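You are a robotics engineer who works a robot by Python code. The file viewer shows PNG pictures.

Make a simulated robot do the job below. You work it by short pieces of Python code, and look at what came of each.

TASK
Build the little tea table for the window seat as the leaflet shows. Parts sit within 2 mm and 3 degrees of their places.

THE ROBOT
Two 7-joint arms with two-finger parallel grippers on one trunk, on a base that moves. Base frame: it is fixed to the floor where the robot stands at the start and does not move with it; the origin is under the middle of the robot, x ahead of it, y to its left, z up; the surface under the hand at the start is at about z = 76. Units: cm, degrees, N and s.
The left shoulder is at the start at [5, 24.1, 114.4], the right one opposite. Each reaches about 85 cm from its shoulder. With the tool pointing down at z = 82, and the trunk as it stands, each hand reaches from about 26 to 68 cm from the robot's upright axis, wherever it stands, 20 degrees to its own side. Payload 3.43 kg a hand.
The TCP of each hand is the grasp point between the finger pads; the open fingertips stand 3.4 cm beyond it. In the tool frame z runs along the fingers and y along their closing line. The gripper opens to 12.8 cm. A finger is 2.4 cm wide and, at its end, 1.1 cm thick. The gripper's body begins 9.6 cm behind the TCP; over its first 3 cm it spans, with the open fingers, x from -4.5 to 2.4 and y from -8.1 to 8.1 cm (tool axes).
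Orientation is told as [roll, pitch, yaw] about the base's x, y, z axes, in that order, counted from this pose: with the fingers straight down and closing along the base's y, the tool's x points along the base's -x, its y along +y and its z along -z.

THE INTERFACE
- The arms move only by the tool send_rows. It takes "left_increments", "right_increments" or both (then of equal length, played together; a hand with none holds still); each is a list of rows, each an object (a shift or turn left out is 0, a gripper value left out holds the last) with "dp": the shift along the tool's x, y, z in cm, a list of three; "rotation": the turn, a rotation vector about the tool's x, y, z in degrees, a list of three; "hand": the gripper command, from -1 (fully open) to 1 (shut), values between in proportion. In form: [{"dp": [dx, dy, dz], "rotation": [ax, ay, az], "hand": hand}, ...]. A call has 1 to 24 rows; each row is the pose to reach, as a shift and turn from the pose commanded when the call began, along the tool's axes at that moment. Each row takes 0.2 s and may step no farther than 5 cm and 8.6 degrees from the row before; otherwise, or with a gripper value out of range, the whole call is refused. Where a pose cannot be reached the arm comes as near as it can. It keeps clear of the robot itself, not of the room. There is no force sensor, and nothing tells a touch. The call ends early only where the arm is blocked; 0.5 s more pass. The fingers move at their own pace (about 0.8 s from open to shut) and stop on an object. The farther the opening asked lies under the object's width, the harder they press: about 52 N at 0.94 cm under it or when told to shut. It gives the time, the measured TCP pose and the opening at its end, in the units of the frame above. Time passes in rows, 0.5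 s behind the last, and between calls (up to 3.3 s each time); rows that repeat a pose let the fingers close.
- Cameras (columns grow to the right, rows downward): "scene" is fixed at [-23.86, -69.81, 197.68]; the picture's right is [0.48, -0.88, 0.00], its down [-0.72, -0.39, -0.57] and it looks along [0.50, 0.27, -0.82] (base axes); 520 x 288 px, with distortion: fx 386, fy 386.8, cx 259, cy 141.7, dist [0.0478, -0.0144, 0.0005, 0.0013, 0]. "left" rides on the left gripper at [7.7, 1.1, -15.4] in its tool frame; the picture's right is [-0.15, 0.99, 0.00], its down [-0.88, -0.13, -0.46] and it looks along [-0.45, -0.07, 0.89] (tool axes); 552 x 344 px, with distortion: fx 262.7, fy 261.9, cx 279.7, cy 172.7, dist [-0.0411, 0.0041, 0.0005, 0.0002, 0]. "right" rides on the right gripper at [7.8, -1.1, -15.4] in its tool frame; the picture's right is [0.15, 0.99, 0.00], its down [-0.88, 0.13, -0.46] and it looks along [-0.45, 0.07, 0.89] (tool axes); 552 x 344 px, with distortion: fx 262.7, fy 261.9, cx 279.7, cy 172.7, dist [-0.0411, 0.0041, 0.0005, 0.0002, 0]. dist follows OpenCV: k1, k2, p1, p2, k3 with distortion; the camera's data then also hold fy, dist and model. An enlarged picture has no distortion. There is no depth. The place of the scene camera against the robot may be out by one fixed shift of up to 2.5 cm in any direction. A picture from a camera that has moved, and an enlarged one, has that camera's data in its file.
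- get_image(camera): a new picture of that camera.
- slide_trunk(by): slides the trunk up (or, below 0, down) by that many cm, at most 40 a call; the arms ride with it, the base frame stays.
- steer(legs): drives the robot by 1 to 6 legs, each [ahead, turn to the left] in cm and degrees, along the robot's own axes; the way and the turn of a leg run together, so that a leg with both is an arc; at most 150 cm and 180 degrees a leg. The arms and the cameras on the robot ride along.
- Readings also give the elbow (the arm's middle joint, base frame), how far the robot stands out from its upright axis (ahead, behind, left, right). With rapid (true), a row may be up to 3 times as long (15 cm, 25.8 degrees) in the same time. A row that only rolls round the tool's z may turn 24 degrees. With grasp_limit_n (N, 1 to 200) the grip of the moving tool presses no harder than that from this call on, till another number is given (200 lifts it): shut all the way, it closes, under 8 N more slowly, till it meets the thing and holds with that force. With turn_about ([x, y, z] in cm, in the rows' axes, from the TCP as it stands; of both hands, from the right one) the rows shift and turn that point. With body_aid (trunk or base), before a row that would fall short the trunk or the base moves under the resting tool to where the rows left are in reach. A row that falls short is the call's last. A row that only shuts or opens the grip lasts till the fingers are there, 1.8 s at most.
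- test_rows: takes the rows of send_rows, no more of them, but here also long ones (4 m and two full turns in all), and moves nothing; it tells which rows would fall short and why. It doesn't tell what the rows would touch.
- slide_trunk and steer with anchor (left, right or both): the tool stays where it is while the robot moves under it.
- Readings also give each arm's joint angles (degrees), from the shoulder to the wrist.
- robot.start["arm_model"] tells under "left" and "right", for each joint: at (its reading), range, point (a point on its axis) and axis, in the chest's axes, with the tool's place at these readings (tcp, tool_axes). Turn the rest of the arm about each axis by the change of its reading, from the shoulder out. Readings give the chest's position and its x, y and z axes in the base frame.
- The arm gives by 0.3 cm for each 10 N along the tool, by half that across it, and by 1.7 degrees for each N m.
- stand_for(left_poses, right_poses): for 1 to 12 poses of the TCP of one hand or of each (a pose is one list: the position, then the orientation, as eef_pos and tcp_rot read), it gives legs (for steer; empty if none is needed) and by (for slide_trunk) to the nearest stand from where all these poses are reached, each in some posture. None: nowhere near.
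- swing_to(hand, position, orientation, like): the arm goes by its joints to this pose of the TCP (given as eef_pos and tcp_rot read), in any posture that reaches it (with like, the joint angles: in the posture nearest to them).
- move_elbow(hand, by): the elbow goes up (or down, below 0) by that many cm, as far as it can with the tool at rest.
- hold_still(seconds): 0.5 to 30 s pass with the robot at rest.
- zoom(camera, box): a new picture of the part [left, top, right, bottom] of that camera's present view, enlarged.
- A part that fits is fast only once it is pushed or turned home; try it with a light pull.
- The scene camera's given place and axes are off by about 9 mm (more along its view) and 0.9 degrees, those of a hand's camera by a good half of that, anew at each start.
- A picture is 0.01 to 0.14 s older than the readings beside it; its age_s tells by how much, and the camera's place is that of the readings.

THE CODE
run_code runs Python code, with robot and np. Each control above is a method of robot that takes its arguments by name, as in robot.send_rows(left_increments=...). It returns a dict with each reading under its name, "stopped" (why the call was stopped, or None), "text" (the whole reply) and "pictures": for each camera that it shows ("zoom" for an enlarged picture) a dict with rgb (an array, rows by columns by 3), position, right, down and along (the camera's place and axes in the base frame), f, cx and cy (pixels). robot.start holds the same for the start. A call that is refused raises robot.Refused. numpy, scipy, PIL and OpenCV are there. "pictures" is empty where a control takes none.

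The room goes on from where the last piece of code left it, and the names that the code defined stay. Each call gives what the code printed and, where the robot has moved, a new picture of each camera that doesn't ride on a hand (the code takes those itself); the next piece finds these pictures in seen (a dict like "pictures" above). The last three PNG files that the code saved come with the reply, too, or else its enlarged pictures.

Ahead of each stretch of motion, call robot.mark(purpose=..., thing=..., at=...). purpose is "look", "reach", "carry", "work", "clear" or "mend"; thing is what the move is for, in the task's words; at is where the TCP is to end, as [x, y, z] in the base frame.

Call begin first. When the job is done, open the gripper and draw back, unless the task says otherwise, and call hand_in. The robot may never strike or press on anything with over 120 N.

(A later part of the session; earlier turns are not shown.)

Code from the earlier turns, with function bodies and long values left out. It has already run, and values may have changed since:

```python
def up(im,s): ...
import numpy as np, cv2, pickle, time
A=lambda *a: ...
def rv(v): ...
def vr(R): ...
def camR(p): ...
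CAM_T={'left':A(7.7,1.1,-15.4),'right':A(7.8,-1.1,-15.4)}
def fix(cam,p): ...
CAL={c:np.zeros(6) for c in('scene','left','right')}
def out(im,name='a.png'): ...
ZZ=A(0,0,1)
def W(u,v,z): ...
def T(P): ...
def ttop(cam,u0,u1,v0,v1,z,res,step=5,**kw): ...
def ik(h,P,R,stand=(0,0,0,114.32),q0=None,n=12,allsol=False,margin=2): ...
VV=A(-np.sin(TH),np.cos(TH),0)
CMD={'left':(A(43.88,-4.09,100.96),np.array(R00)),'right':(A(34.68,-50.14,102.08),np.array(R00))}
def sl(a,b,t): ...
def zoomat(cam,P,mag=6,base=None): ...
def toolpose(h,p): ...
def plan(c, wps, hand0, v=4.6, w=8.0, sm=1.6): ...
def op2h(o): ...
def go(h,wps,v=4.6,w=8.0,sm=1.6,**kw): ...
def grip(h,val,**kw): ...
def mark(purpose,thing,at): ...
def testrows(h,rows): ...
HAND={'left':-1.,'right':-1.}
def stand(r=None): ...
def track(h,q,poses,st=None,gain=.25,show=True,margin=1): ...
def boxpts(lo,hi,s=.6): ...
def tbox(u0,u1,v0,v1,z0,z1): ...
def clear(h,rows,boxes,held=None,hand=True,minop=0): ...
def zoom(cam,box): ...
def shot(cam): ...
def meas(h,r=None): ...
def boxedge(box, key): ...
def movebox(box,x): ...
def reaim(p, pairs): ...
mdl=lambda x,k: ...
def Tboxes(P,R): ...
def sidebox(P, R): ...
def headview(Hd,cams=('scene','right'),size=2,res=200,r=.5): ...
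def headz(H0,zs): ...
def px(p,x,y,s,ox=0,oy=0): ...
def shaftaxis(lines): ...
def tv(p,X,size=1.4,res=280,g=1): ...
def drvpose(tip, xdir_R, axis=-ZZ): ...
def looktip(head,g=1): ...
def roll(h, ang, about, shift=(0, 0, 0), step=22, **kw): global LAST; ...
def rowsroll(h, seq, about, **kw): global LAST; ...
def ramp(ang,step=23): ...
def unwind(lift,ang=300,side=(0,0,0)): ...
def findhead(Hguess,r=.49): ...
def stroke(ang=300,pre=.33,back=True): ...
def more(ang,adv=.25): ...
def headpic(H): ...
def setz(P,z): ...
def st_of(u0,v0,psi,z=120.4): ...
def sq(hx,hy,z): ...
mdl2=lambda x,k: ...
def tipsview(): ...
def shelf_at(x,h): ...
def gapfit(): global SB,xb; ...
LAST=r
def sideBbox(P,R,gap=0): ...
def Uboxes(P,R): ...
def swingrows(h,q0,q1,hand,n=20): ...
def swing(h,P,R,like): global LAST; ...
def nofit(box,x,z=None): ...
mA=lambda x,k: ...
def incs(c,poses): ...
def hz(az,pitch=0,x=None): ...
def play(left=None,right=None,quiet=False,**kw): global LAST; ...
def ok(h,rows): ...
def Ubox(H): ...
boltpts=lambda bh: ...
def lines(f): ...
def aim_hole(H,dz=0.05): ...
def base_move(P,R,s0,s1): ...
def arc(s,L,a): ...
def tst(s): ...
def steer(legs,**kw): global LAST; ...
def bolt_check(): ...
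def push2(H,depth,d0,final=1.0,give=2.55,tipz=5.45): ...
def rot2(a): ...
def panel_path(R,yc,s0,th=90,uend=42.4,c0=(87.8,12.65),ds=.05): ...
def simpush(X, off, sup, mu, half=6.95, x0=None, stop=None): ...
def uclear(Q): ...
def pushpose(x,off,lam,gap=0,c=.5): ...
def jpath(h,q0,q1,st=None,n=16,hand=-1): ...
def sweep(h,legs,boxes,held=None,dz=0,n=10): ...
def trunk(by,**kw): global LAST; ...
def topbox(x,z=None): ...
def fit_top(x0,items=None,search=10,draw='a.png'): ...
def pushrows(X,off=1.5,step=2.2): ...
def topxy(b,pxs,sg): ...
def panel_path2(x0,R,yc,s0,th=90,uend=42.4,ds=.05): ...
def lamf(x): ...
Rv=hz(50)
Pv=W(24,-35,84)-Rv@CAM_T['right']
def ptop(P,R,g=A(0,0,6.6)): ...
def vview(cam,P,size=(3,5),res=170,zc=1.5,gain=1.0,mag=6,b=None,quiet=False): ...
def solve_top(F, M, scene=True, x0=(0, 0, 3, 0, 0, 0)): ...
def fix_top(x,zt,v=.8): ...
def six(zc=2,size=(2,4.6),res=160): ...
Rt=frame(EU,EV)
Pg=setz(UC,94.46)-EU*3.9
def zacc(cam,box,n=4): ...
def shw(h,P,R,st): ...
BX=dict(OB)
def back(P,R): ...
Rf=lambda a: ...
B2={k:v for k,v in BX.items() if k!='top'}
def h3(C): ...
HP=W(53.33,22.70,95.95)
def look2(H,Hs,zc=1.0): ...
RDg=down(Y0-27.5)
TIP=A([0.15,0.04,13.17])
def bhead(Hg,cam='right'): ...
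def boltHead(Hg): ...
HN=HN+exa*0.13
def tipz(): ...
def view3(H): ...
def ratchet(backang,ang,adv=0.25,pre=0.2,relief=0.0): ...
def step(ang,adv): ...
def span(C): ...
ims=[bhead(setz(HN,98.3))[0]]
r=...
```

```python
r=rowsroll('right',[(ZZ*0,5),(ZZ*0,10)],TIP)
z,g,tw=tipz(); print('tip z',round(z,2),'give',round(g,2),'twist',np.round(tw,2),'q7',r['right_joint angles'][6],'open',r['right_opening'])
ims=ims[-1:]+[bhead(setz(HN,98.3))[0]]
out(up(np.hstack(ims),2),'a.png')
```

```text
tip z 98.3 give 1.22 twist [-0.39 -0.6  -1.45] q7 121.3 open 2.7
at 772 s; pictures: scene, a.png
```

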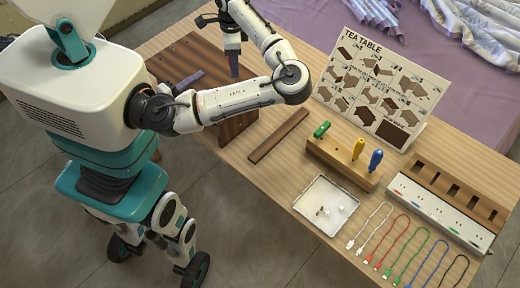

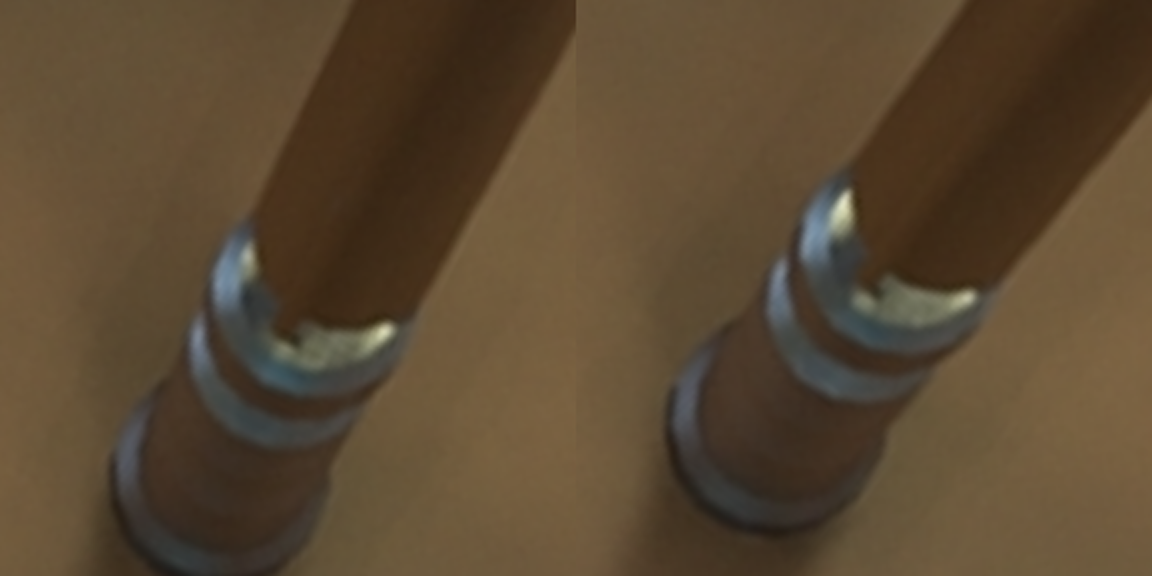

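```python
Pc,Rc=CMD['right']; tp=Pc+Rc@TIP
HF=setz(HP+W(0,-0.12,0)*1.0,99.45)
R2=Rc@rv([0,0,-75])
rr=plan(CMD['right'],[(Pc+ZZ*1.4,Rc@rv([0,0,-3]),1,1.0),(Pc+ZZ*4.3,Rc@rv([0,0,-8]),1,2.5),(HF+ZZ*1.8-VV*3-R2@TIP,Rc@rv([0,0,-70]),1),(HF+ZZ*1.2-R2@TIP,R2,1,2)],1)
print(len(rr))
if ok('right',rr):
    mark('carry','cross-head screwdriver, to the other cam bolt',rr[-1][0])
    play(right=rr)
    HF,stt,im2=boltHead(HF); print(T(HF),stt)
    a,exa=vview('right',HF,size=(3,5),res=130,zc=0.8,gain=1.4)
    b,exb=vview('scene',HF,size=(3,5),res=130,zc=0.8,gain=1.6)
    acc=0
    for k in range(4):
        c,exc=vview('scene',setz(HN,95.95),size=(3,5),res=130,zc=1.7,gain=1.6,quiet=k>0); acc=acc+c.astype(float)
    out(np.hstack([a,b,(acc/4).astype(np.uint8),cv2.resize(im2,(650,650))]),'a.png')
```

```text
14
right T [ 53.53  22.33 113.91] err(uvz) [ 0.05 -0.28  0.09] rot [ 0.1 -0.2  0.2] open 2.72 q [108, -3, -91, 60, 107, -98, 53]
[53.377 22.563 99.45 ] [  98   95  101   91 6087]
right right of picture = [ 0.6 -0.8  0. ] elev 74.9
scene right of picture = [ 0.85 -0.53  0.  ] elev 40.3
scene right of picture = [ 0.73 -0.69  0.  ] elev 48.9
at 775 s; pictures: scene, a.png
```

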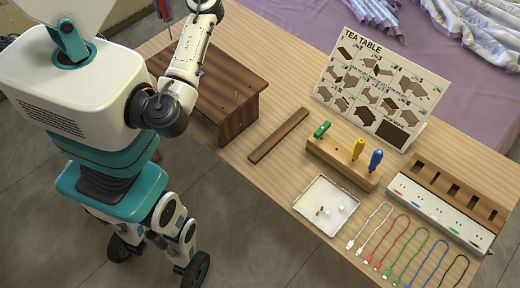

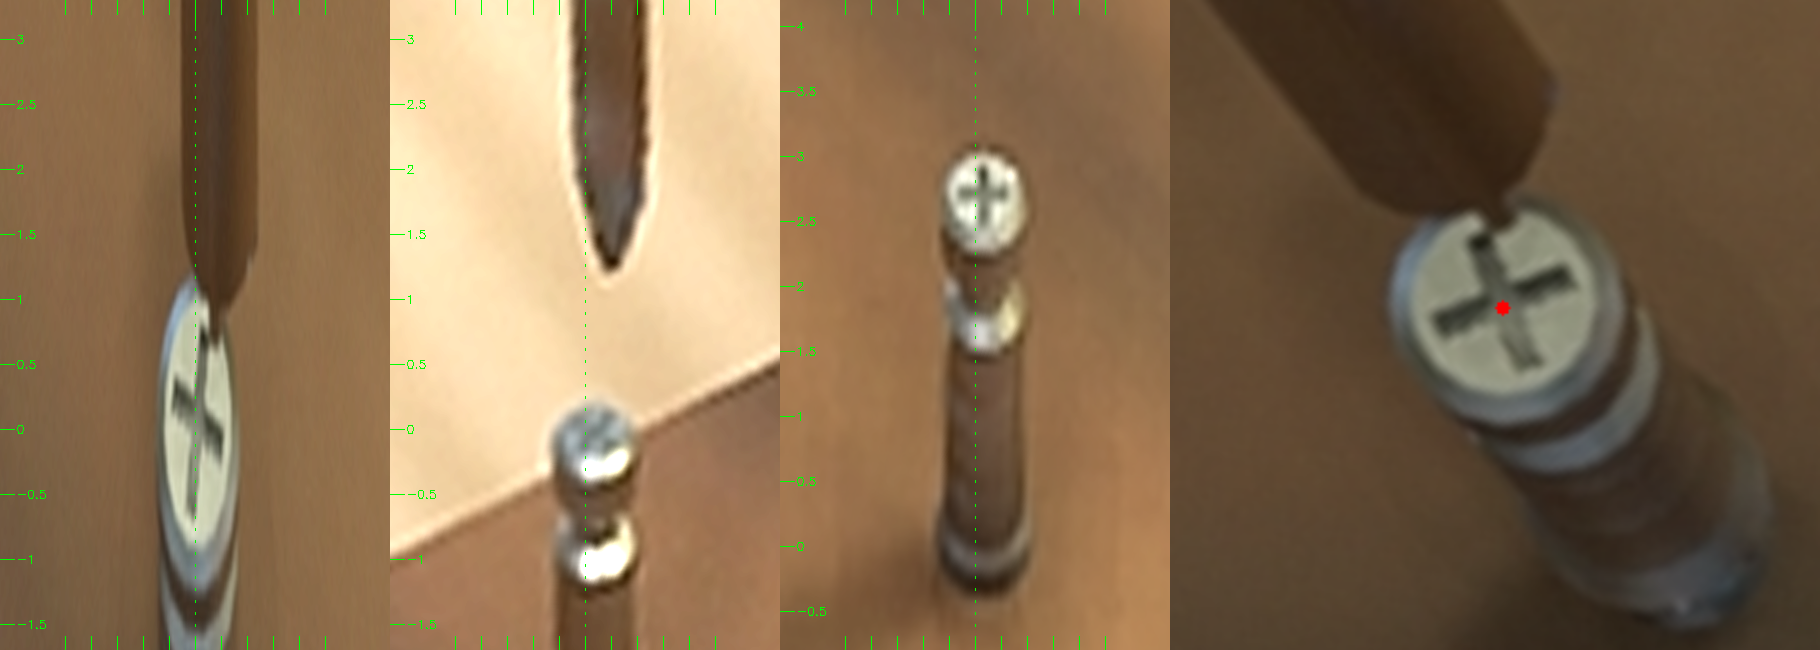

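```python
sh=-exa*0.16-ZZ*0.7
mark('work','cam bolt, screwed into the top',CMD['right'][0]+sh)
seq=[(ZZ*0,-190*k) for k in ramp(190)]+[(sh*s,-190) for s in (0.5,1.0)]
r=rowsroll('right',seq,TIP); print(r['right_joint angles'])
a,exa=vview('right',HF,size=(3,5),res=130,zc=0.8,gain=1.4)
b,exb=vview('scene',HF,size=(3,5),res=130,zc=0.8,gain=1.6)
out(np.hstack([a,b,cv2.resize(bhead(HF)[0],(650,650))]),'a.png')
```

```text
[103.1, -2.8, -82.5, 60.3, 98.3, -102.1, -135.1]
right right of picture = [-0.72  0.7   0.  ] elev 74.9
scene right of picture = [ 0.85 -0.53  0.  ] elev 40.3
at 778 s; pictures: scene, a.png
```

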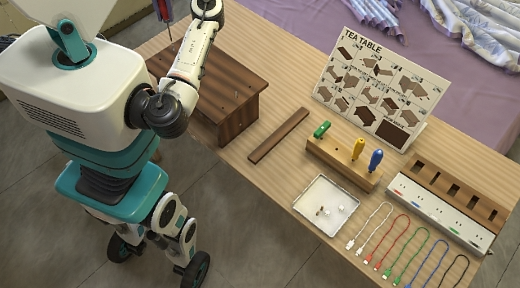

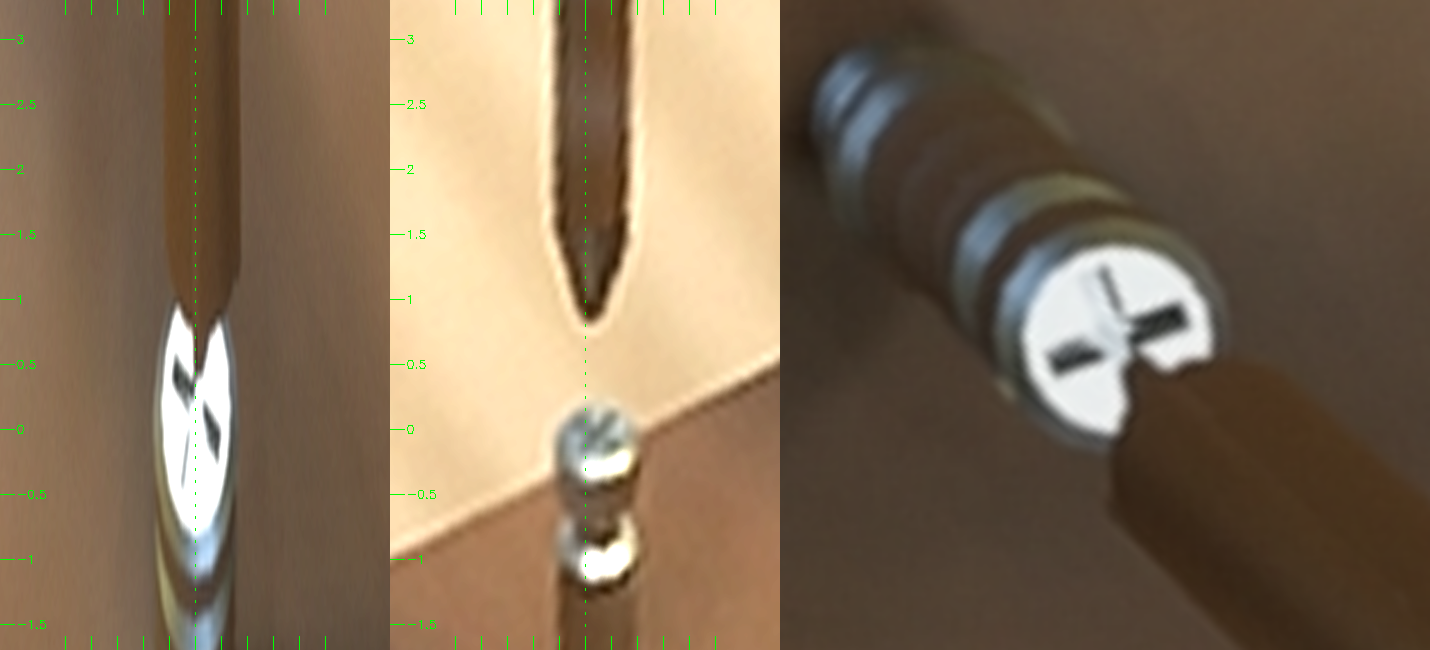

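```python
lat=exb*0.05-W(0.69,0.72,0)*0.07
r=rowsroll('right',[(lat-ZZ*0.3,0),(lat-ZZ*0.8,0),(lat-ZZ*1.3,0),(lat-ZZ*1.7,0)],TIP); print(tipz())
def sview():
    return vview('scene',setz(HF,95.95),size=(2.4,6),res=110,zc=2.3,gain=1.6,quiet=True)[0]
ims=[sview()]
ratchet(0,295,adv=0.22,pre=0.2); ims.append(sview())
if tipz()[0]<99.05:
    ratchet(300,300,adv=0.2,pre=0.0); ims.append(sview())
    ratchet(300,300,adv=0.2,pre=0.1); ims.append(sview())
out(np.hstack(ims),'a.png')
```

```text
(np.float64(99.27858126757403), np.float64(1.0275917088167859), array([ 0.112,  0.32 , -0.053]))
tip z 98.88 give 1.05 twist [-0.5   0.32 -0.45] q7 157.9 open 2.71
back 98.82 -139.0
tip z 98.57 give 0.94 twist [-0.33  0.16 -0.42] q7 158.0 open 2.71
back 98.64 -139.2
tip z 98.34 give 1.01 twist [-0.22  0.23 -0.65] q7 157.8 open 2.71
at 796 s; pictures: scene, a.png
```

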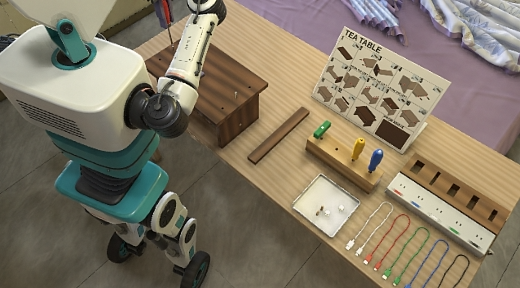

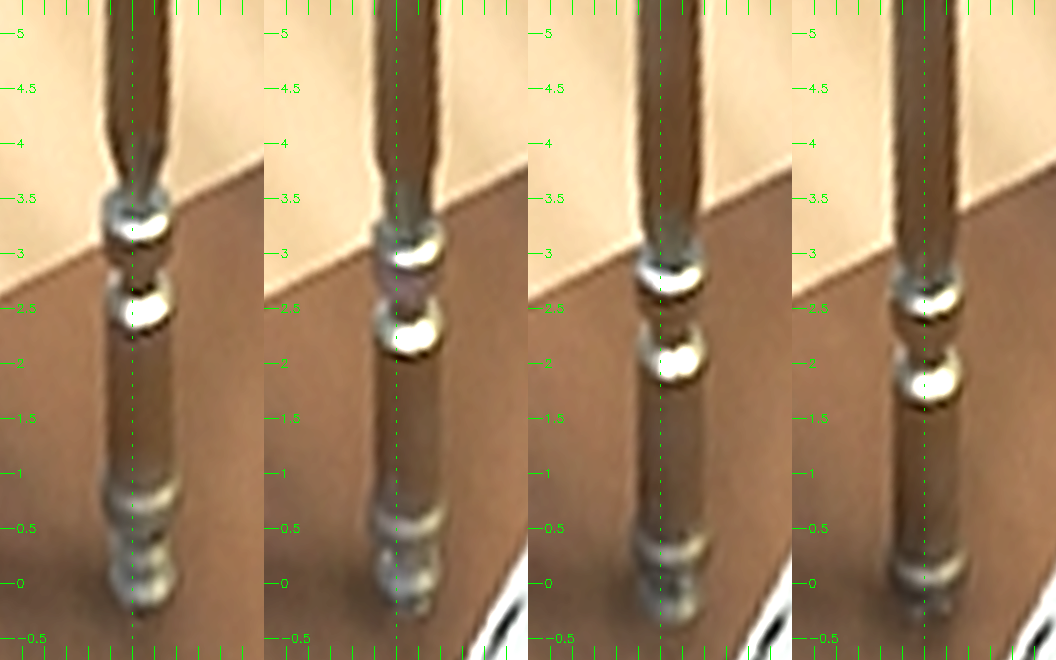

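```python
ims=[]
ratchet(290,130,adv=0.1,pre=0.15); ims.append(sview())
for k in range(6):
    if tipz()[2][2]<-1.25: break
    r=rowsroll('right',[(-ZZ*0.015*k_,25*k_) for k_ in ramp(25)],TIP)
    z,g,tw=tipz(); print('+25 tip z',round(z,2),'give',round(g,2),'twist',np.round(tw,2),'q7',r['right_joint angles'][6],'open',r['right_opening']); ims.append(sview())
    if tw[2]<-1.25: break
out(np.hstack(ims),'a.png')
```

```text
back 98.41 -129.7
tip z 98.37 give 1.29 twist [ 0.08 -0.39 -0.64] q7 -0.9 open 2.72
+25 tip z 98.29 give 1.23 twist [-0.2  -0.49 -0.84] q7 23.7 open 2.72
+25 tip z 98.23 give 1.18 twist [-0.23 -0.34 -0.7 ] q7 48.6 open 2.72
+25 tip z 98.16 give 1.12 twist [-0.42 -0.42 -0.55] q7 73.8 open 2.71
+25 tip z 98.15 give 1.13 twist [-0.63 -0.17 -0.81] q7 98.5 open 2.71
+25 tip z 98.15 give 1.15 twist [-0.45  0.02 -0.64] q7 123.3 open 2.71
+25 tip z 98.22 give 1.22 twist [-0.61 -0.44 -0.98] q7 148.1 open 2.71
at 808 s; pictures: scene, a.png
```

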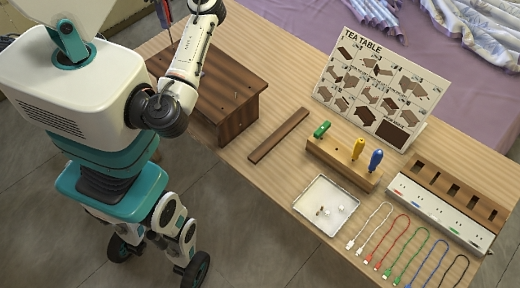

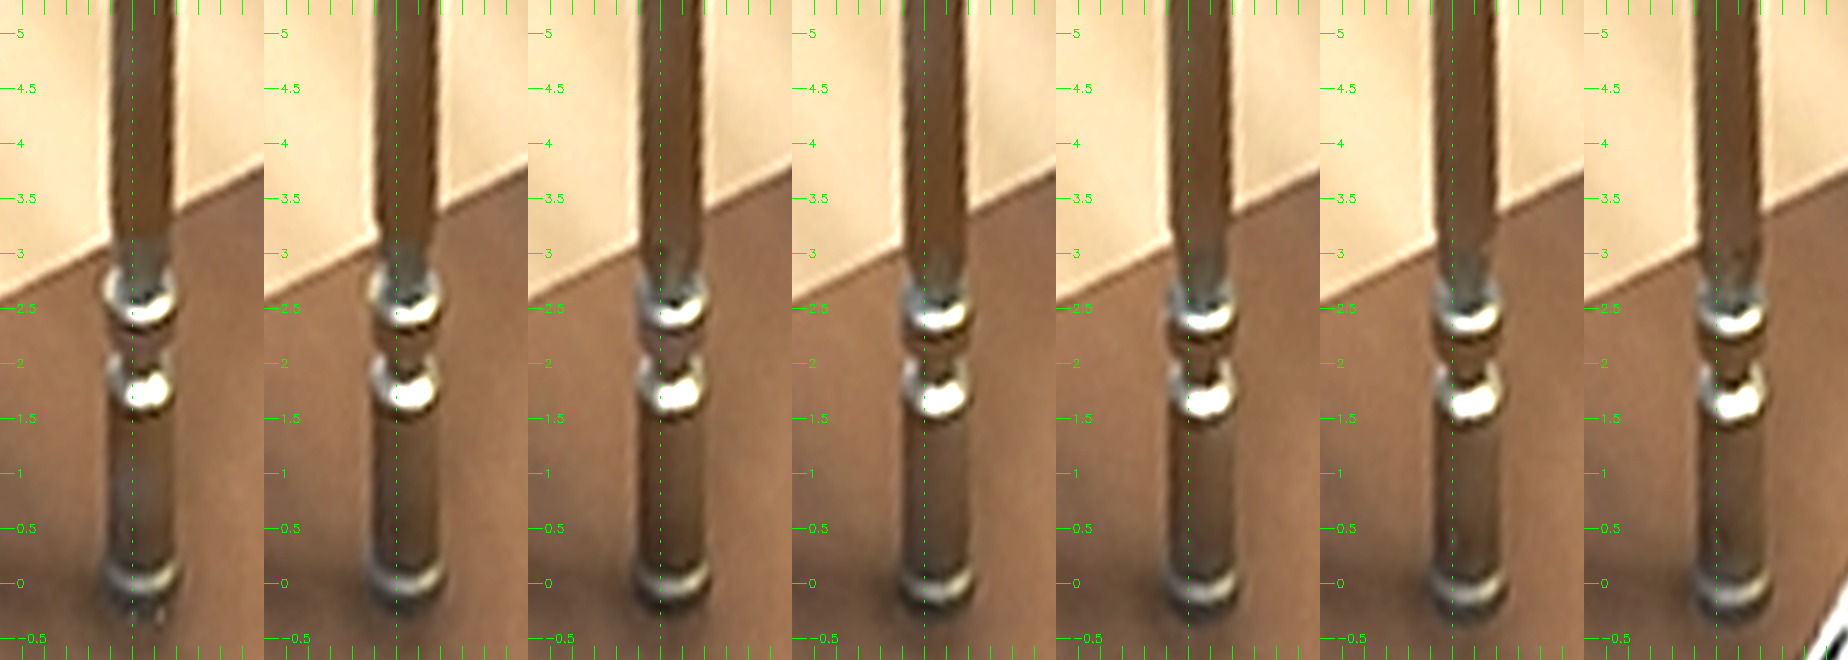

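```python
r=rowsroll('right',[(ZZ*0,9),(ZZ*0,18)],TIP)
z,g,tw=tipz(); print('tip z',round(z,2),'give',round(g,2),'twist',np.round(tw,2),'q7',r['right_joint angles'][6],'open',r['right_opening'])
out(np.hstack([sview(),cv2.resize(bhead(setz(HF,98.3))[0],(660,660))]),'a.png')
```

```text
tip z 98.24 give 1.25 twist [-0.52  0.11 -0.89] q7 166.0 open 2.71
at 808 s; pictures: scene, a.png
```

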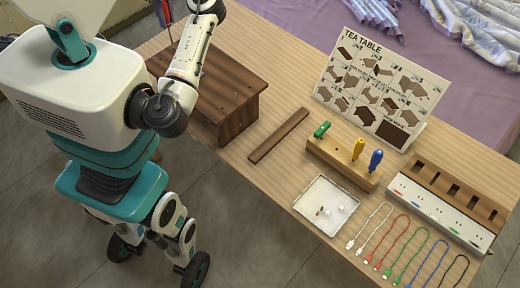

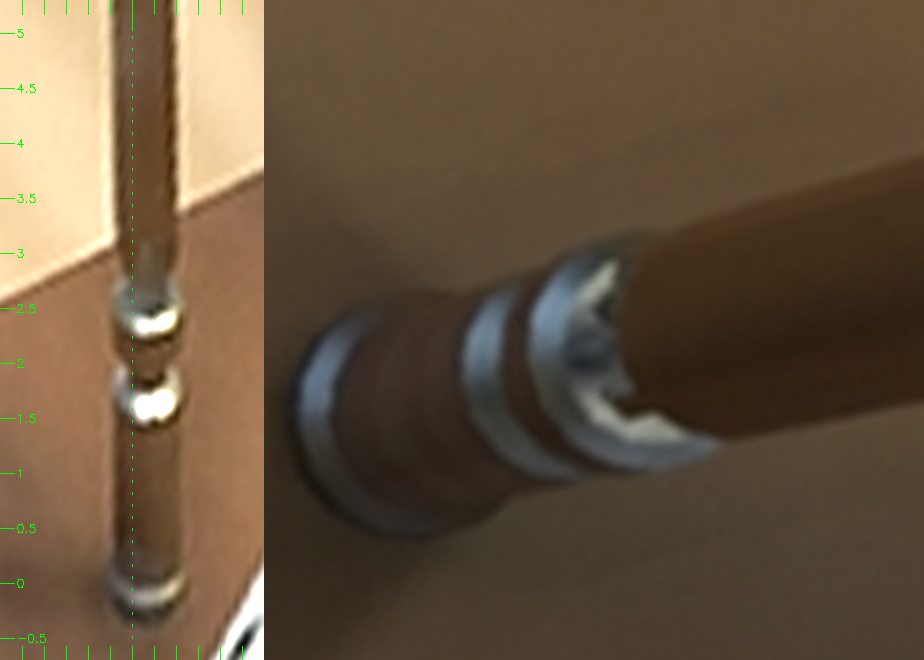

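```python
r=rowsroll('right',[(ZZ*0,-100*k) for k in ramp(100)],TIP); print(tipz())
ims=[]
for a_ in (30,20,20,20):
    r=rowsroll('right',[(ZZ*0,a_*k_) for k_ in ramp(a_)],TIP)
    z,g,tw=tipz(); print(a_,'tip z',round(z,2),'give',round(g,2),'twist',np.round(tw,2),'q7',r['right_joint angles'][6],'open',r['right_opening']); ims.append(sview())
    if tw[2]<-1.25: break
out(np.hstack(ims),'a.png')
```

```text
(np.float64(98.13535559771337), np.float64(1.1453137168821144), array([0.249, 0.034, 0.205]))
30 tip z 98.17 give 1.18 twist [-0.29 -0.06 -1.23] q7 95.9 open 2.72
20 tip z 98.13 give 1.14 twist [-0.47  0.19 -0.09] q7 116.7 open 2.71
20 tip z 98.1 give 1.11 twist [-0.52  0.27 -0.09] q7 136.8 open 2.71
20 tip z 97.82 give 0.83 twist [-0.36  0.55  0.02] q7 156.6 open 2.69
at 813 s; pictures: scene, a.png
```

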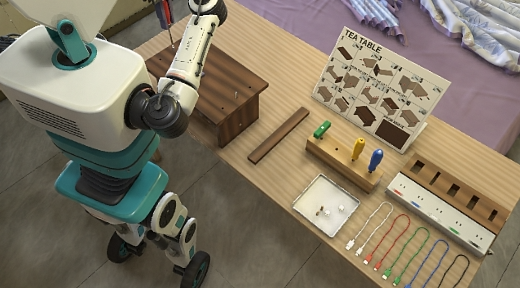

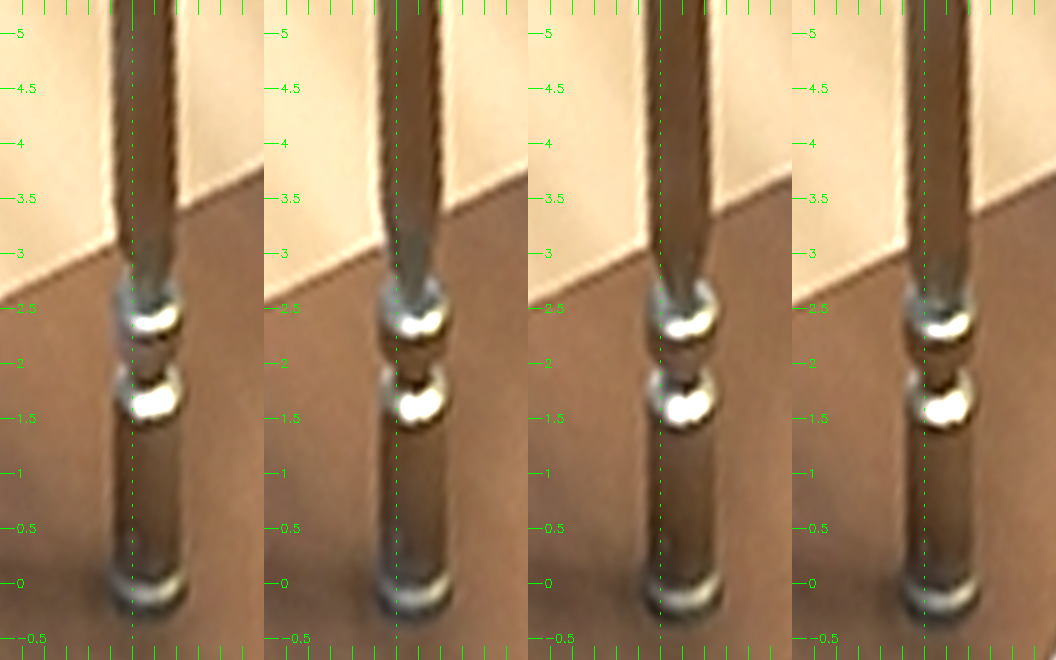

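```python
TIP=A([0.15,0.04,12.87])
Pc,Rc=CMD['right']
HR=W(66.62,-45.15,82.75)
Ph=HR+ZZ*2.0-RDg@TIP
print(np.round(vr(RDg@Rc.T),1))
rr=plan(CMD['right'],[(Pc+ZZ*1.2,Rc@rv([0,0,-3]),1,1.0),(Pc+ZZ*4.5,Rc@rv([0,0,-8]),1,2.5),(W(56,-8,116),sl(Rc,RDg,.55)),(W(64,-38,112.5),sl(Rc,RDg,.95)),(setz(Ph,106),RDg),(Ph,RDg,1,3.0)],1)
heldD=boxpts([-0.4,-0.4,3],[0.4,0.4,13.0],0.4)
BX['boltA']=tbox(53,53.8,22.1,22.9,96,98.8); BX['boltB']=tbox(52.3,53.2,-11.1,-10.1,96,98.8)
B3={k:v for k,v in BX.items() if k!='drivers'}; B3['yellow']=tbox(65,68.2,-53.5,-50.3,82,95.7)
c=clear('right',rr[3:],B3,heldD); print(len(rr),c)
if ok('right',rr) and min(v[0] for v in c.values())>1.0:
    mark('carry','cross-head screwdriver, back to the rack',Ph)
    play(right=rr)
    a,exa=vview('right',HR,size=(4,7),res=90,zc=1.5,gain=1.3)
    b,exb=vview('scene',HR,size=(4,7),res=90,zc=1.5,gain=1.3)
    out(np.hstack([a,b]),'a.png')
    ims=[]
    for Q in (setz(HN,95.95),setz(HF,95.95)):
        acc=0
        for k in range(4):
            b,_=vview('scene',Q,size=(3,5),res=130,zc=1.7,gain=1.6,quiet=True); acc=acc+b.astype(float)
        ims.append((acc/4).astype(np.uint8))
    out(np.hstack(ims),'b.png')
```

```text
[ 0.   0.  46.5]
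23 {'pinsB': (7.7, 0), 'rack': (1.79, 19), 'Tkey': (5.39, 17), 'top': (5.77, 0), 'boltB': (4.84, 7), 'boltA': (3.52, 0), 'yellow': (3.47, 18)}
right T [ 66.99 -45.36  97.67] err(uvz) [ 0.25 -0.11  0.05] rot [ 0.1  0.  -0.1] open 2.69 q [96, 81, -101, 68, 93, -86, 33]
right right of picture = [-0.35 -0.94  0.  ] elev 75.8
scene right of picture = [ 0.36 -0.93  0.  ] elev 54.9
at 819 s; pictures: scene, a.png, b.png
```

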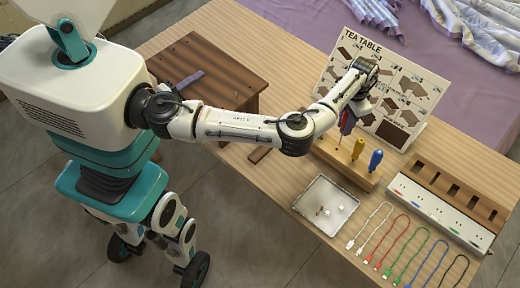

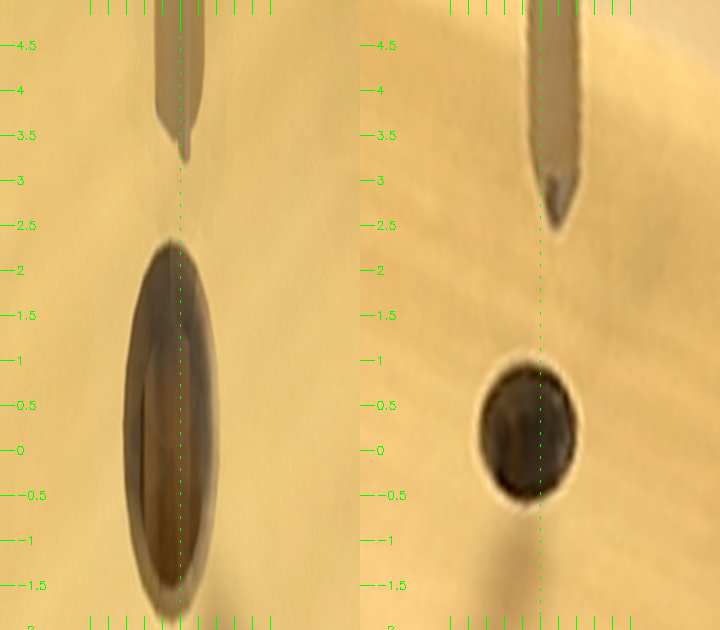

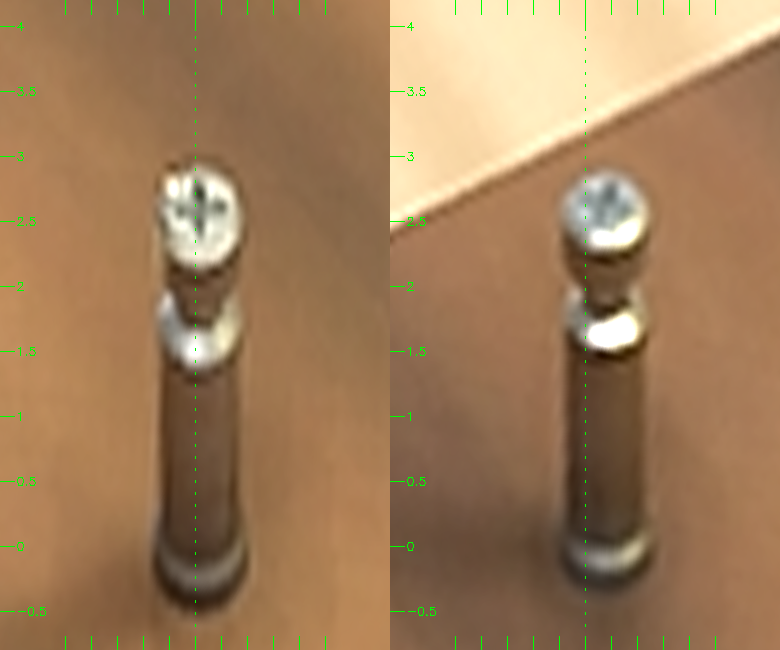

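```python
Pc=CMD['right'][0]+W(-0.28,0.2,0)
rr=plan(CMD['right'],[(Pc-ZZ*1.2,RDg,1,1.0),(setz(Pc,90.3),RDg,1,2.6),(setz(Pc,89.5),RDg,1,1.0)],1)
mark('carry','cross-head screwdriver, back to the rack',rr[-1][0])
play(right=rr)
Pm,Rm=meas('right')
if abs(Pm[2]-89.5)<0.4:
    PRK2=CMD['right'][0].copy()
    grip('right',op2h(4.4))
    mark('clear','cross-head screwdriver',setz(Pc,101))
    go('right',[(setz(Pc,101.5),RDg,None,3.8)])
    p=zoomat('scene',W(66.6,-47,88),5); out(up(p['rgb'],2),'b.png')
for f in [six,solve_top,fix_top,fit_top]:
    print('##',f.__name__); lines(f)
print(T(Pv),T(Rv[:,2]),T(Rv[:,0]),T(Pg))
```

```text
right T [ 66.69 -45.11  89.77] err(uvz) [ 0.23 -0.05  0.27] rot [ 0.1  0.  -0.1] open 2.69 q [85, 79, -104, 65, 97, -73, 32]
right T [ 66.54 -45.23  89.76] err(uvz) [ 0.09 -0.17  0.26] rot [ 0.   0.1 -0. ] open 4.37 q [85, 79, -104, 65, 97, -73, 32]
right T [ 66.39 -45.16 101.81] err(uvz) [-0.06 -0.11  0.31] rot [ 0.1  0.  -0.1] open 4.37 q [102, 82, -101, 69, 91, -92, 33]
## six
4 shot 'right' =b BUILD_L0 =ims =F
5 KS =k
6 vview 'right' HU k size, res zc 2.6 b True ('size', 'res', 'zc', 'gain',  =im, ex ims append|self im BUILD_L0 vview last ex F, k =STORE_SNone
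7 out sheet ims 6 'a.png' F
## solve_top
6 BUILD_L0 =obs
7 M items|self =k =hx, hy =pxx, py
8 F, k =f, o =ex, f hx, hy f pxx, py - =d, k 1 '1' bool(==) 0.8 1.0 =h obs append|self k, o ex, d ex @ d 2 h + BUILD_T5
9 <code object pose at 0x7f6e2fb =pose
10 obs pose BUILD_T2 <code object res at 0x55682d60 =res
15 least_squares res, x0 =s np sqrt|self np diag|self np linalg pinv|self s jac T s jac @ =sd print 'right cam' np round|self s x 2 '+-' np round|self sd 2 'res' np round|self s fun 1 s x =x
16 scene
17 ((0, 0),) pose BUILD_T1 <code object box at 0x7f6e3036 =box
19 shot 'scene' =sb box x =c0 =R0_ =hf BUILD_L0 =items
20 ((1, 1), (1, -1), (-1, 1), (-1 =a =b_
21 <code object <lambda> at 0x7f6 =sg <code object <lambda> at 0x7f6 =rg
22 items append|self zoomat 'scene' c0 R0_ hf A a 0.8 * b_ 0.85 * 1 * @ + 6 sb 'x' sg b_ + '+' + BUILD_L1 rg a 'y' sg a + '+' + BUILD_L1 rg b_ BUILD_L2 BUILD_T2
23 fitedges items box x BUILD_T2 <code object <lambda> at 0x7f6 x 0 x 1 x 5 0 0 BUILD_L5 BUILD_L0 (2, 2, 3, 0.5, 0.5) 5 'b.png' 1 ('search', 'draw', 's') =y
24 x y BUILD_T2
25 x
## fix_top
2 CMD 'left' =Pl, Rl UC W x None 3 + =c rv W x 3 6 T =Q UC ZZ zt * + Q, Pl c - @ + =P, P Q, Rl @ BUILD_T2
## fit_top
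3 items shot 'left' BUILD_L0 ('x-+', ('y-+', 0, 0.35), ('y+ BUILD_T2 BUILD_L1 =items
4 fitedges items <code object <lambda> at 0x7f6 x0 0 x0 1 np degrees|self x0 2 BUILD_L3 BUILD_L0 (3, 3, 10) search, draw ('search', 'draw') =x
5 A x 0 x 1 np radians|self x 2
[ 33.056 -22.496  91.8  ] [0.643 0.766 0.   ] [ 0.  0. -1.] [49.25   5.892 94.46 ]
at 822 s; pictures: scene, b.png
```

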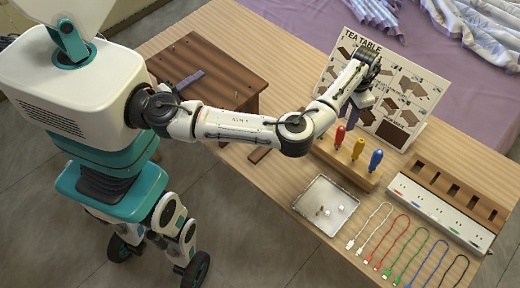

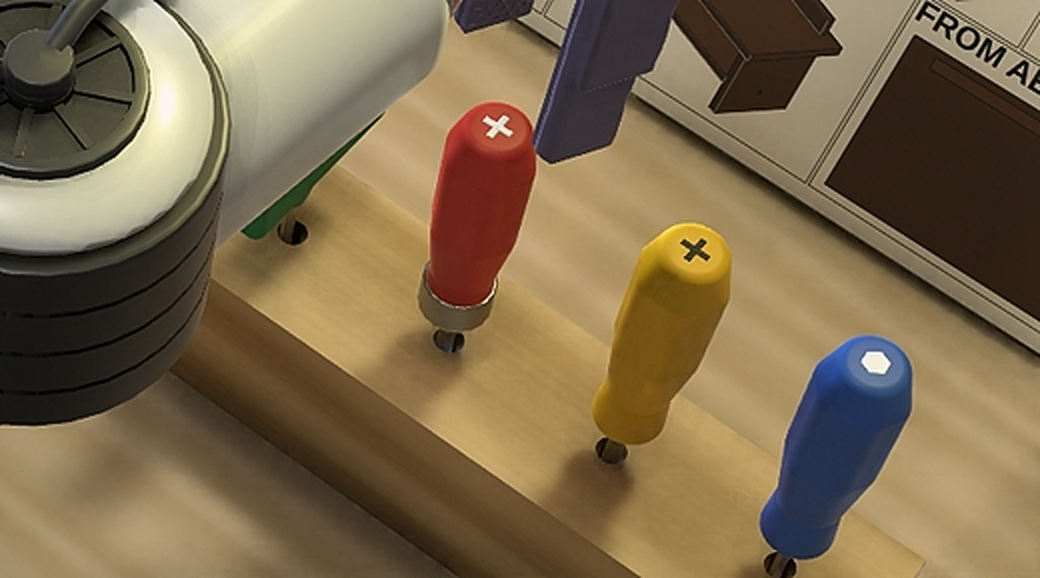

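```python
st=stand(); print(tst(st),st[3])
def campose(C,az,pit):
    R=hz(az,pit); return C-R@CAM_T['right'],R
Pc,Rc=CMD['right']
for C,az,pit in [(W(34,-42,92),62,15),(W(36,-42,92),70,15),(W(32,-38,92),60,20),(W(38,-44,92),75,10),(W(30,-40,92),55,15)]:
    P,R=campose(C,az,pit)
    rr=plan(CMD['right'],[(W(56,-38,103),sl(Rc,R,.4)),(P,R,0.9)],HAND['right'])
    print(np.round(T(P),1),len(rr),clear('right',rr,BX),testrows('right',rr)[:150])
    res=track('right',LAST['right_joint angles'],[r[:2] for r in rr[4::5]]+[rr[-1][:2]],st)
RLf=CMD['left'][1]
Rf2=lambda a: Rt@rv([0,0,a])
print(np.round(vr(Rf2(180)@RLf.T),2))
P0=setz(Pg,95.1)
wl=[(setz(P0,99.5),Rf2(180),1,3),(setz(P0,103.5),Rf2(170)),(setz(P0,108.8),Rf2(150)),(setz(P0,110.5),Rf2(120)),(setz(P0,110.5),Rf2(60)),(setz(P0,110.0),Rf2(30)),(setz(P0,105.5),Rf2(10)),(setz(P0,101),Rf2(0),1,3),(setz(P0,98.2),Rf2(0),1,1.5)]
rl=plan(CMD['left'],wl,1)
heldP=np.vstack([boxpts([-20,-0.9,3.9-12.5],[20,0.9,3.9+12.5],0.6),boxpts([16.1,-3.7,3.5],[16.9,-0.9,4.3],0.3),boxpts([-16.9,-3.7,3.5],[-16.1,-0.9,4.3],0.3)])
print(len(rl),clear('left',rl[1:-3],B2,heldP),testrows('left',rl))
```

```text
[ 8.4  1.7 18.8] 123.3
[ 41.  -26.6  95.5] 16 {'drivers': (1.99, 0)} every row is in reach
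[ 59 -40 103] [104 112 -97 109  92 -74  20] elb [ -5 -54  -3] 
[ 50 -33 100] [ 112  143 -111  125  108  -56  -32] elb [-17 -44  -9] 
[ 42 -27  96] [ 104  146 -133  116  147  -58 -108] elb [-19 -43  -7] ERR 0.7
[ 41 -27  96] [ 103  146 -135  115  149  -59 -113] elb [-19 -43  -7] ERR 0.3
[ 40.7 -25.7  95.5] 16 {'drivers': (1.98, 0)} every row is in reach
[ 59 -40 103] [104 112 -98 107  95 -74  17] elb [ -5 -54  -3] 
[ 50 -33 100] [ 113  141 -112  121  113  -61  -37] elb [-16 -45 -10] 
[ 41 -26  96] [ 111  146 -132  114  140  -67 -103] elb [-18 -43 -10] ERR 0.3
[ 41 -26  96] [ 111  146 -134  113  141  -69 -106] elb [-18 -43 -10] 
[ 39.6 -22.6  94.1] 15 {'A': (7.84, 14), 'drivers': (2.0, 0), 'top': (4.93, 14)} every row is in reach
[ 58 -40 103] [104 113 -97 111  92 -74  19] elb [ -5 -53  -3] 
[ 48 -31  99] [ 109  146 -115  130  106  -52  -35] elb [-18 -43  -9] 
[ 40 -23  94] [  99  146 -139  125  145  -46 -112] elb [-19 -43  -5] ERR 0.7
[ 40 -23  94] [  98  146 -139  125  146  -46 -114] elb [-20 -43  -5] 
[ 41.2 -27.8  97. ] 17 {'drivers': (1.97, 0)} every row is in reach
[ 59 -40 103] [104 111 -98 105  96 -74  16] elb [ -4 -54  -3] 
[ 51 -35 101] [ 114  138 -110  116  116  -64  -35] elb [-15 -46 -10] 
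[ 43 -29  98] [ 119  146 -127  107  138  -77  -92] elb [-16 -43 -13] ERR 0.3
[ 41 -28  97] [ 120  146 -132  105  141  -82 -104] elb [-16 -43 -14] 
[ 38.8 -25.5  95.5] 15 {'drivers': (2.0, 0), 'top': (7.93, 14)} every row is in reach
[ 58 -40 103] [104 115 -97 112  90 -72  22] elb [ -6 -53  -3] 
[ 48 -32  99] [ 104  146 -114  130  112  -46  -40] elb [-19 -43  -7] ERR 1.9
[ 39 -26  96] [  93  146 -139  122  161  -50 -126] elb [-20 -43  -3] ERR 1.3
[ 39 -26  96] [  92  146 -139  122  162  -49 -128] elb [-20 -43  -2] ERR 0.7
[0.18 0.51 0.26]
28 {'A': (3.18, 18), 'B': (2.71, 6), 'pinsA': (2.48, 18), 'pinsB': (1.91, 6)} every row is in reach
at 822 s; pictures: scene
```

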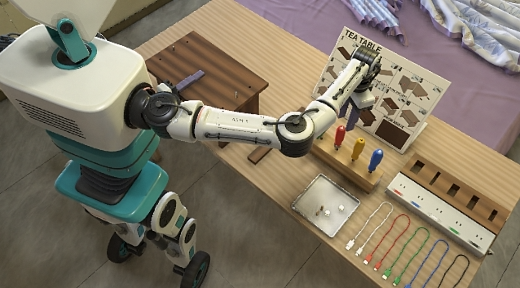

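```python
for C,az,pit,via in [(W(42,-45,91),76,8,W(56,-34,101)),(W(46,-46,91),82,8,W(58,-34,101)),(W(42,-45,91),76,8,W(60,-25,102))]:
    P,R=campose(C,az,pit)
    rr=plan(CMD['right'],[(via,sl(Rc,R,.4)),(P,R,0.9)],HAND['right'])
    print(np.round(T(P),1),len(rr),clear('right',rr,BX),testrows('right',rr)[:150])
    for q0 in (LAST['right_joint angles'],ik('right',Pc,Rc,st,q0=[70,75,-62,69,80,-105,30])):
        print(np.round(q0))
        res=track('right',q0,[r[:2] for r in rr[4::5]]+[rr[-1][:2]],st)
```

```text
[ 44.9 -28.9  96.6] 17 {'drivers': (1.64, 2), 'Tkey': (7.85, 4)} every row is in reach
[ 102.   82. -101.   69.   91.  -92.   33.]
[ 59 -38 101] [ 102  111 -100  109   95  -69   21] elb [ -4 -54  -2] 
[ 52 -32 100] [ 113  135 -115  117  116  -57  -36] elb [-14 -47  -9] 
[ 46 -30  97] [ 129  145 -130  101  134  -81  -89] elb [-13 -43 -16] 
[ 45 -29  97] [ 132  144 -134   96  137  -88  -99] elb [-12 -43 -17] 
[ 68.  81. -60.  70.  84. -97.  34.]
[ 59 -38 101] [ 64 112 -74 109 106 -56  18] elb [ -3 -54   5] 
[ 52 -32 100] [  93  130 -110  117  132  -44  -47] elb [-13 -49  -2] 
[ 46 -30  97] [ 121  139 -132  101  143  -75  -96] elb [-14 -46 -13] 
[ 45 -29  97] [ 127  140 -136   96  143  -84 -104] elb [-12 -45 -15] 
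[ 47.2 -29.7  96.6] 18 {'drivers': (1.5, 3), 'Tkey': (7.42, 5)} every row is in reach
[ 102.   82. -101.   69.   91.  -92.   33.]
[ 61 -38 101] [102 106 -99 104  97 -71  19] elb [ -2 -54  -2] 
[ 55 -33 100] [ 111  127 -115  112  118  -57  -33] elb [-11 -50  -7] 
[ 50 -31  98] [ 131  136 -131   96  136  -80  -84] elb [-10 -47 -15] 
[ 47 -30  97] [ 138  136 -138   88  138  -93 -101] elb [ -8 -46 -17] 
[ 68.  81. -60.  70.  84. -97.  34.]
[ 61 -38 101] [ 63 107 -71 104 106 -59  17] elb [ -1 -54   4] 
[ 55 -33 100] [  87  122 -105  112  135  -45  -44] elb [-10 -51   0] 
[ 50 -31  98] [ 118  129 -133   96  148  -73  -94] elb [-10 -49 -10] 
[ 47 -30  97] [ 131  130 -142   88  147  -88 -108] elb [ -8 -49 -13] 
[ 44.9 -28.9  96.6] 17 {'drivers': (1.8, 1), 'top': (7.72, 7)} every row is in reach
[ 102.   82. -101.   69.   91.  -92.   33.]
[ 62 -31 102] [101 102 -99 112  92 -67  33] elb [  1 -55  -1] 
[ 55 -26 100] [ 106  126 -117  124  113  -42  -25] elb [-11 -50  -6] 
[ 47 -28  97] [ 127  143 -132  103  137  -77  -90] elb [-13 -44 -15] 
[ 45 -29  97] [ 130  143 -134   96  139  -86 -101] elb [-12 -44 -16] 
[ 68.  81. -60.  70.  84. -97.  34.]
[ 62 -31 102] [ 62 103 -67 112  97 -59  32] elb [  1 -55   3] 
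[ 55 -26 100] [  84  121 -105  124  129  -31  -36] elb [ -9 -52   1] 
[ 47 -28  97] [ 119  137 -133  103  145  -72  -97] elb [-13 -46 -12] 
[ 45 -29  97] [ 125  138 -137   96  145  -82 -106] elb [-12 -46 -14]
at 822 s; pictures: scene
```

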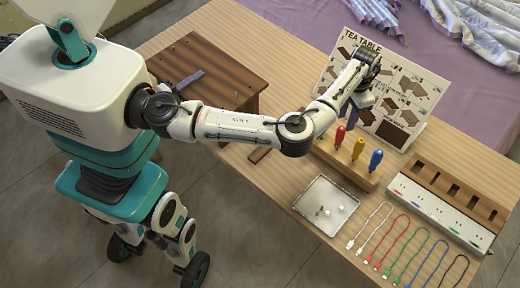

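```python
wl=[(setz(P0,99.5),Rf2(180),1,3),(setz(P0,103.5),Rf2(170)),(setz(P0,108.8),Rf2(150)),(setz(P0,110.5),Rf2(120)),(setz(P0,110.5),Rf2(60)),(setz(P0,110.0),Rf2(30)),(setz(P0,105.5),Rf2(10)),(setz(P0,100.5),Rf2(0),1,3)]
rl=plan(CMD['left'],wl,1)
c=clear('left',rl[1:],B2,heldP); print(len(rl),c)
s2=arc(stand(),0,-18.8); print(tst(s2))
res=track('left',LAST['left_joint angles'],[r[:2] for r in rl[4::5]]+[rl[-1][:2]],stand())
res=track('left',res[-1][0],[rl[-1][:2],(Pg,Rt)],s2)
if ok('left',rl) and min(v[0] for v in c.values())>1.2:
    mark('carry','top',rl[-1][0])
    play(left=rl)
    print(sweep('right',[[0,-18.8]],BX))
```

```text
26 {'A': (3.2, 17), 'B': (2.68, 6), 'pinsA': (2.45, 18), 'pinsB': (1.94, 6)}
[ 8.4  1.7 -0. ]
[ 49   6 107] [  63    6 -108  123  -33 -102 -156] elb [ 32  25 -15] 
[ 49   6 110] [  53    7  -96  126  -37  -97 -131] elb [ 30  26 -19] 
[ 49   6 110] [  40    7  -87  126  -44  -88 -102] elb [ 25  26 -24] 
[ 49   6 110] [ 28   6 -79 126 -49 -78 -70] elb [ 20  25 -27] 
[ 49   6 101] [ 14  10 -76 116 -63 -63 -23] elb [ 13  28 -30] 
[ 49   6 100] [ 14  10 -76 115 -64 -62 -20] elb [ 13  28 -30] 
[ 49   6 100] [  6  20 -70 124 -72 -73 -17] elb [  9  33 -30] 
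[49  6 94] [  4  21 -71 113 -77 -71  -5] elb [  8  33 -30] 
left T [ 49.32   5.87 100.58] err(uvz) [ 0.07 -0.03  0.08] rot [0.6 0.1 0.1] open 1.81 q [18, 11, -79, 115, -62, -66, -19]
{'drivers': (1.97, 3)}
at 829 s; pictures: scene
```

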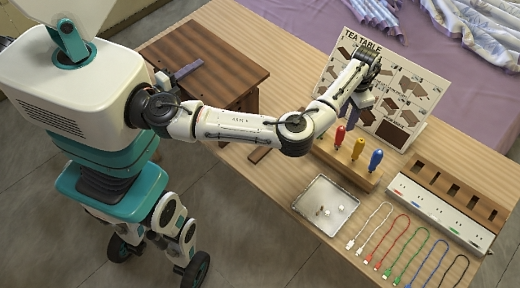

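```python
mark('reach','cam lock in the tray',base_move(*CMD['right'],stand(),s2)[0])
steer([[0,-18.8]],anchor='left')
print(LAST['left_joint angles'],LAST['right_joint angles'])
r=shot('right'); out(up(r['rgb'],2),'a.png')
out(ttop('right',43,56,-63,-50,77.4,70,step=1),'b.png')
out(ttop('scene',43,56,-63,-50,77.4,70,step=1),'c.png')
```

```text
stopped None stand [ 8.4  1.7 17.2] 123.3 L [ 49.4   5.9 100.6] R [ 65.2 -46.7 101.6]
[16.9, 11.6, -78.5, 115.6, -62.7, -66.3, -18.4] [101.8, 81.8, -100.0, 69.0, 91.1, -92.3, 33.4]
Traceback (most recent call last):
  File "code288", line 4, in <module>
    r=shot('right'); out(up(r['rgb'],2),'a.png')
  File "code285", line 3, in campose
    R=hz(az,pit); return C-R@CAM_T['right'],R
                         ~^~~~~~~~~~~~~~~~~
numpy._core._exceptions._UFuncNoLoopError: ufunc 'subtract' did not contain a loop with signature matching types (dtype('<U5'), dtype('float64')) -> None
at 830 s; pictures: scene
```

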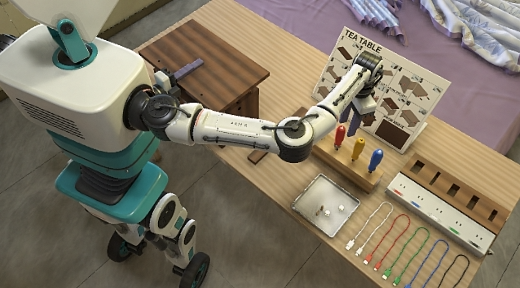

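```python
print(LAST['text'][:1500])
obspose=campose
import gc,types
olds=[o for o in gc.get_objects() if isinstance(o,types.FunctionType) and o.__name__=='campose']
print(olds,[o.__code__.co_filename for o in olds])
for n,f in list(globals().items()):
    if isinstance(f,types.FunctionType) and 'campose' in f.__code__.co_names: print('##',n); lines(f)
print('## toolpose'); lines(toolpose)
```

```text
time_s: 829.9
left_eef_pos: [49.32, -6.1, 100.6]
left_tcp_rot: [90.0, 0.2, -105.4]
left_opening: 1.81
left_joint angles: [16.9, 11.6, -78.5, 115.6, -62.7, -66.3, -18.4]
left_elbow: [21.08, 28.81, 93.84]
right_eef_pos: [52.12, -60.99, 101.71]
right_tcp_rot: [0.1, 0.2, -43.0]
right_opening: 4.37
right_joint angles: [101.8, 81.8, -100.0, 69.0, 91.1, -92.3, 33.4]
right_elbow: [22.88, -54.07, 124.24]
trunk travel left (down, up): [-40.4, -0.2]
robot x, y, heading: [8.47, -0.19, 3.4]
stands out: [46.5, 28.0, 34.5, 69.4]
chest position: [8.56, -0.36, 123.3]
chest axes: [[0.9983, 0.0579, -0.001], [-0.0579, 0.9983, 0.0002], [0.001, -0.0002, 1.0]]
cut short: leg 1
[<function campose at 0x7f6e2fb416c0>] ['code285']
## fix
9 dict p =q campose cam A p 'position' camR p =o, R
10 o, q 'position' =STORE_SNone R T q 'right' =STORE_SNone q 'down' =STORE_SNone q 'along' =STORE_SNone p, q 'raw' =STORE_SNone cam, q 'cam' =STORE_SNone q
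## rawray
22 VIEWS view =w, w 'R' T A P w 'o' - @ =d campose w 'cam' w 'o' w 'R' =o, R o unit R, d @ BUILD_T2
## toolpose
46 p get|self 'raw' p =p camR p CAM_R h T @ =R A p 'position' R CAM_T h @ - R BUILD_T2
at 830 s; pictures: none, as the robot has not moved
```

```python
for f in [shot,zoom,zoomat,fix,camR]:
    print('##',f.__name__); lines(f)
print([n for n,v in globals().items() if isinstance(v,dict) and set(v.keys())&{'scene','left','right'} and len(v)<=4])
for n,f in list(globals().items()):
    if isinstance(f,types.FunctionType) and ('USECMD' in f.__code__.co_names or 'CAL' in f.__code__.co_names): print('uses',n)
try: print(CAL)
except Exception as e: print(e)
pics=[o for o in gc.get_objects() if isinstance(o,dict) and 'raw' in o and 'cam' in o]
print(len(pics),{c:sum(p['cam']==c for p in pics) for c in ('scene','left','right')})
```

```text
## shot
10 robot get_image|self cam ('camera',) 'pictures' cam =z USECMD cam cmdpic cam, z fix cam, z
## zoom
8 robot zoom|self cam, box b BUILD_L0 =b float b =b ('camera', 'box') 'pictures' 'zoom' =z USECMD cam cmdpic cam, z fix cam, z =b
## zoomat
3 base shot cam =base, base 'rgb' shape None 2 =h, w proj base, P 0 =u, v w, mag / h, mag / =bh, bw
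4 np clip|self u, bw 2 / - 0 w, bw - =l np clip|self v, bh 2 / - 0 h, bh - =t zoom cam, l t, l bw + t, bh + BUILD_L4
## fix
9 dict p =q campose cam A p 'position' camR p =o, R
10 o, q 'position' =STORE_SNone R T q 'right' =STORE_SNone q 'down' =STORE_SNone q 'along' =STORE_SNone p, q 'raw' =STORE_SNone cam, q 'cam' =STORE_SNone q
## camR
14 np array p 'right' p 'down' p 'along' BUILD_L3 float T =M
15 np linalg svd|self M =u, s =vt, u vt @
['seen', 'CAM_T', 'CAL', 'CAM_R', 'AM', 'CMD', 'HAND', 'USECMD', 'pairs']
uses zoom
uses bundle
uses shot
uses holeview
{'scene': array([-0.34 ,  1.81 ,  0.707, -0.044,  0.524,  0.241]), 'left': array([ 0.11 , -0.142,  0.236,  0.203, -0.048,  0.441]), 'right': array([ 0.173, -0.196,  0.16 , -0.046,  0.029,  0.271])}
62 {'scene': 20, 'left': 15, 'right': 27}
at 830 s; pictures: none, as the robot has not moved
```

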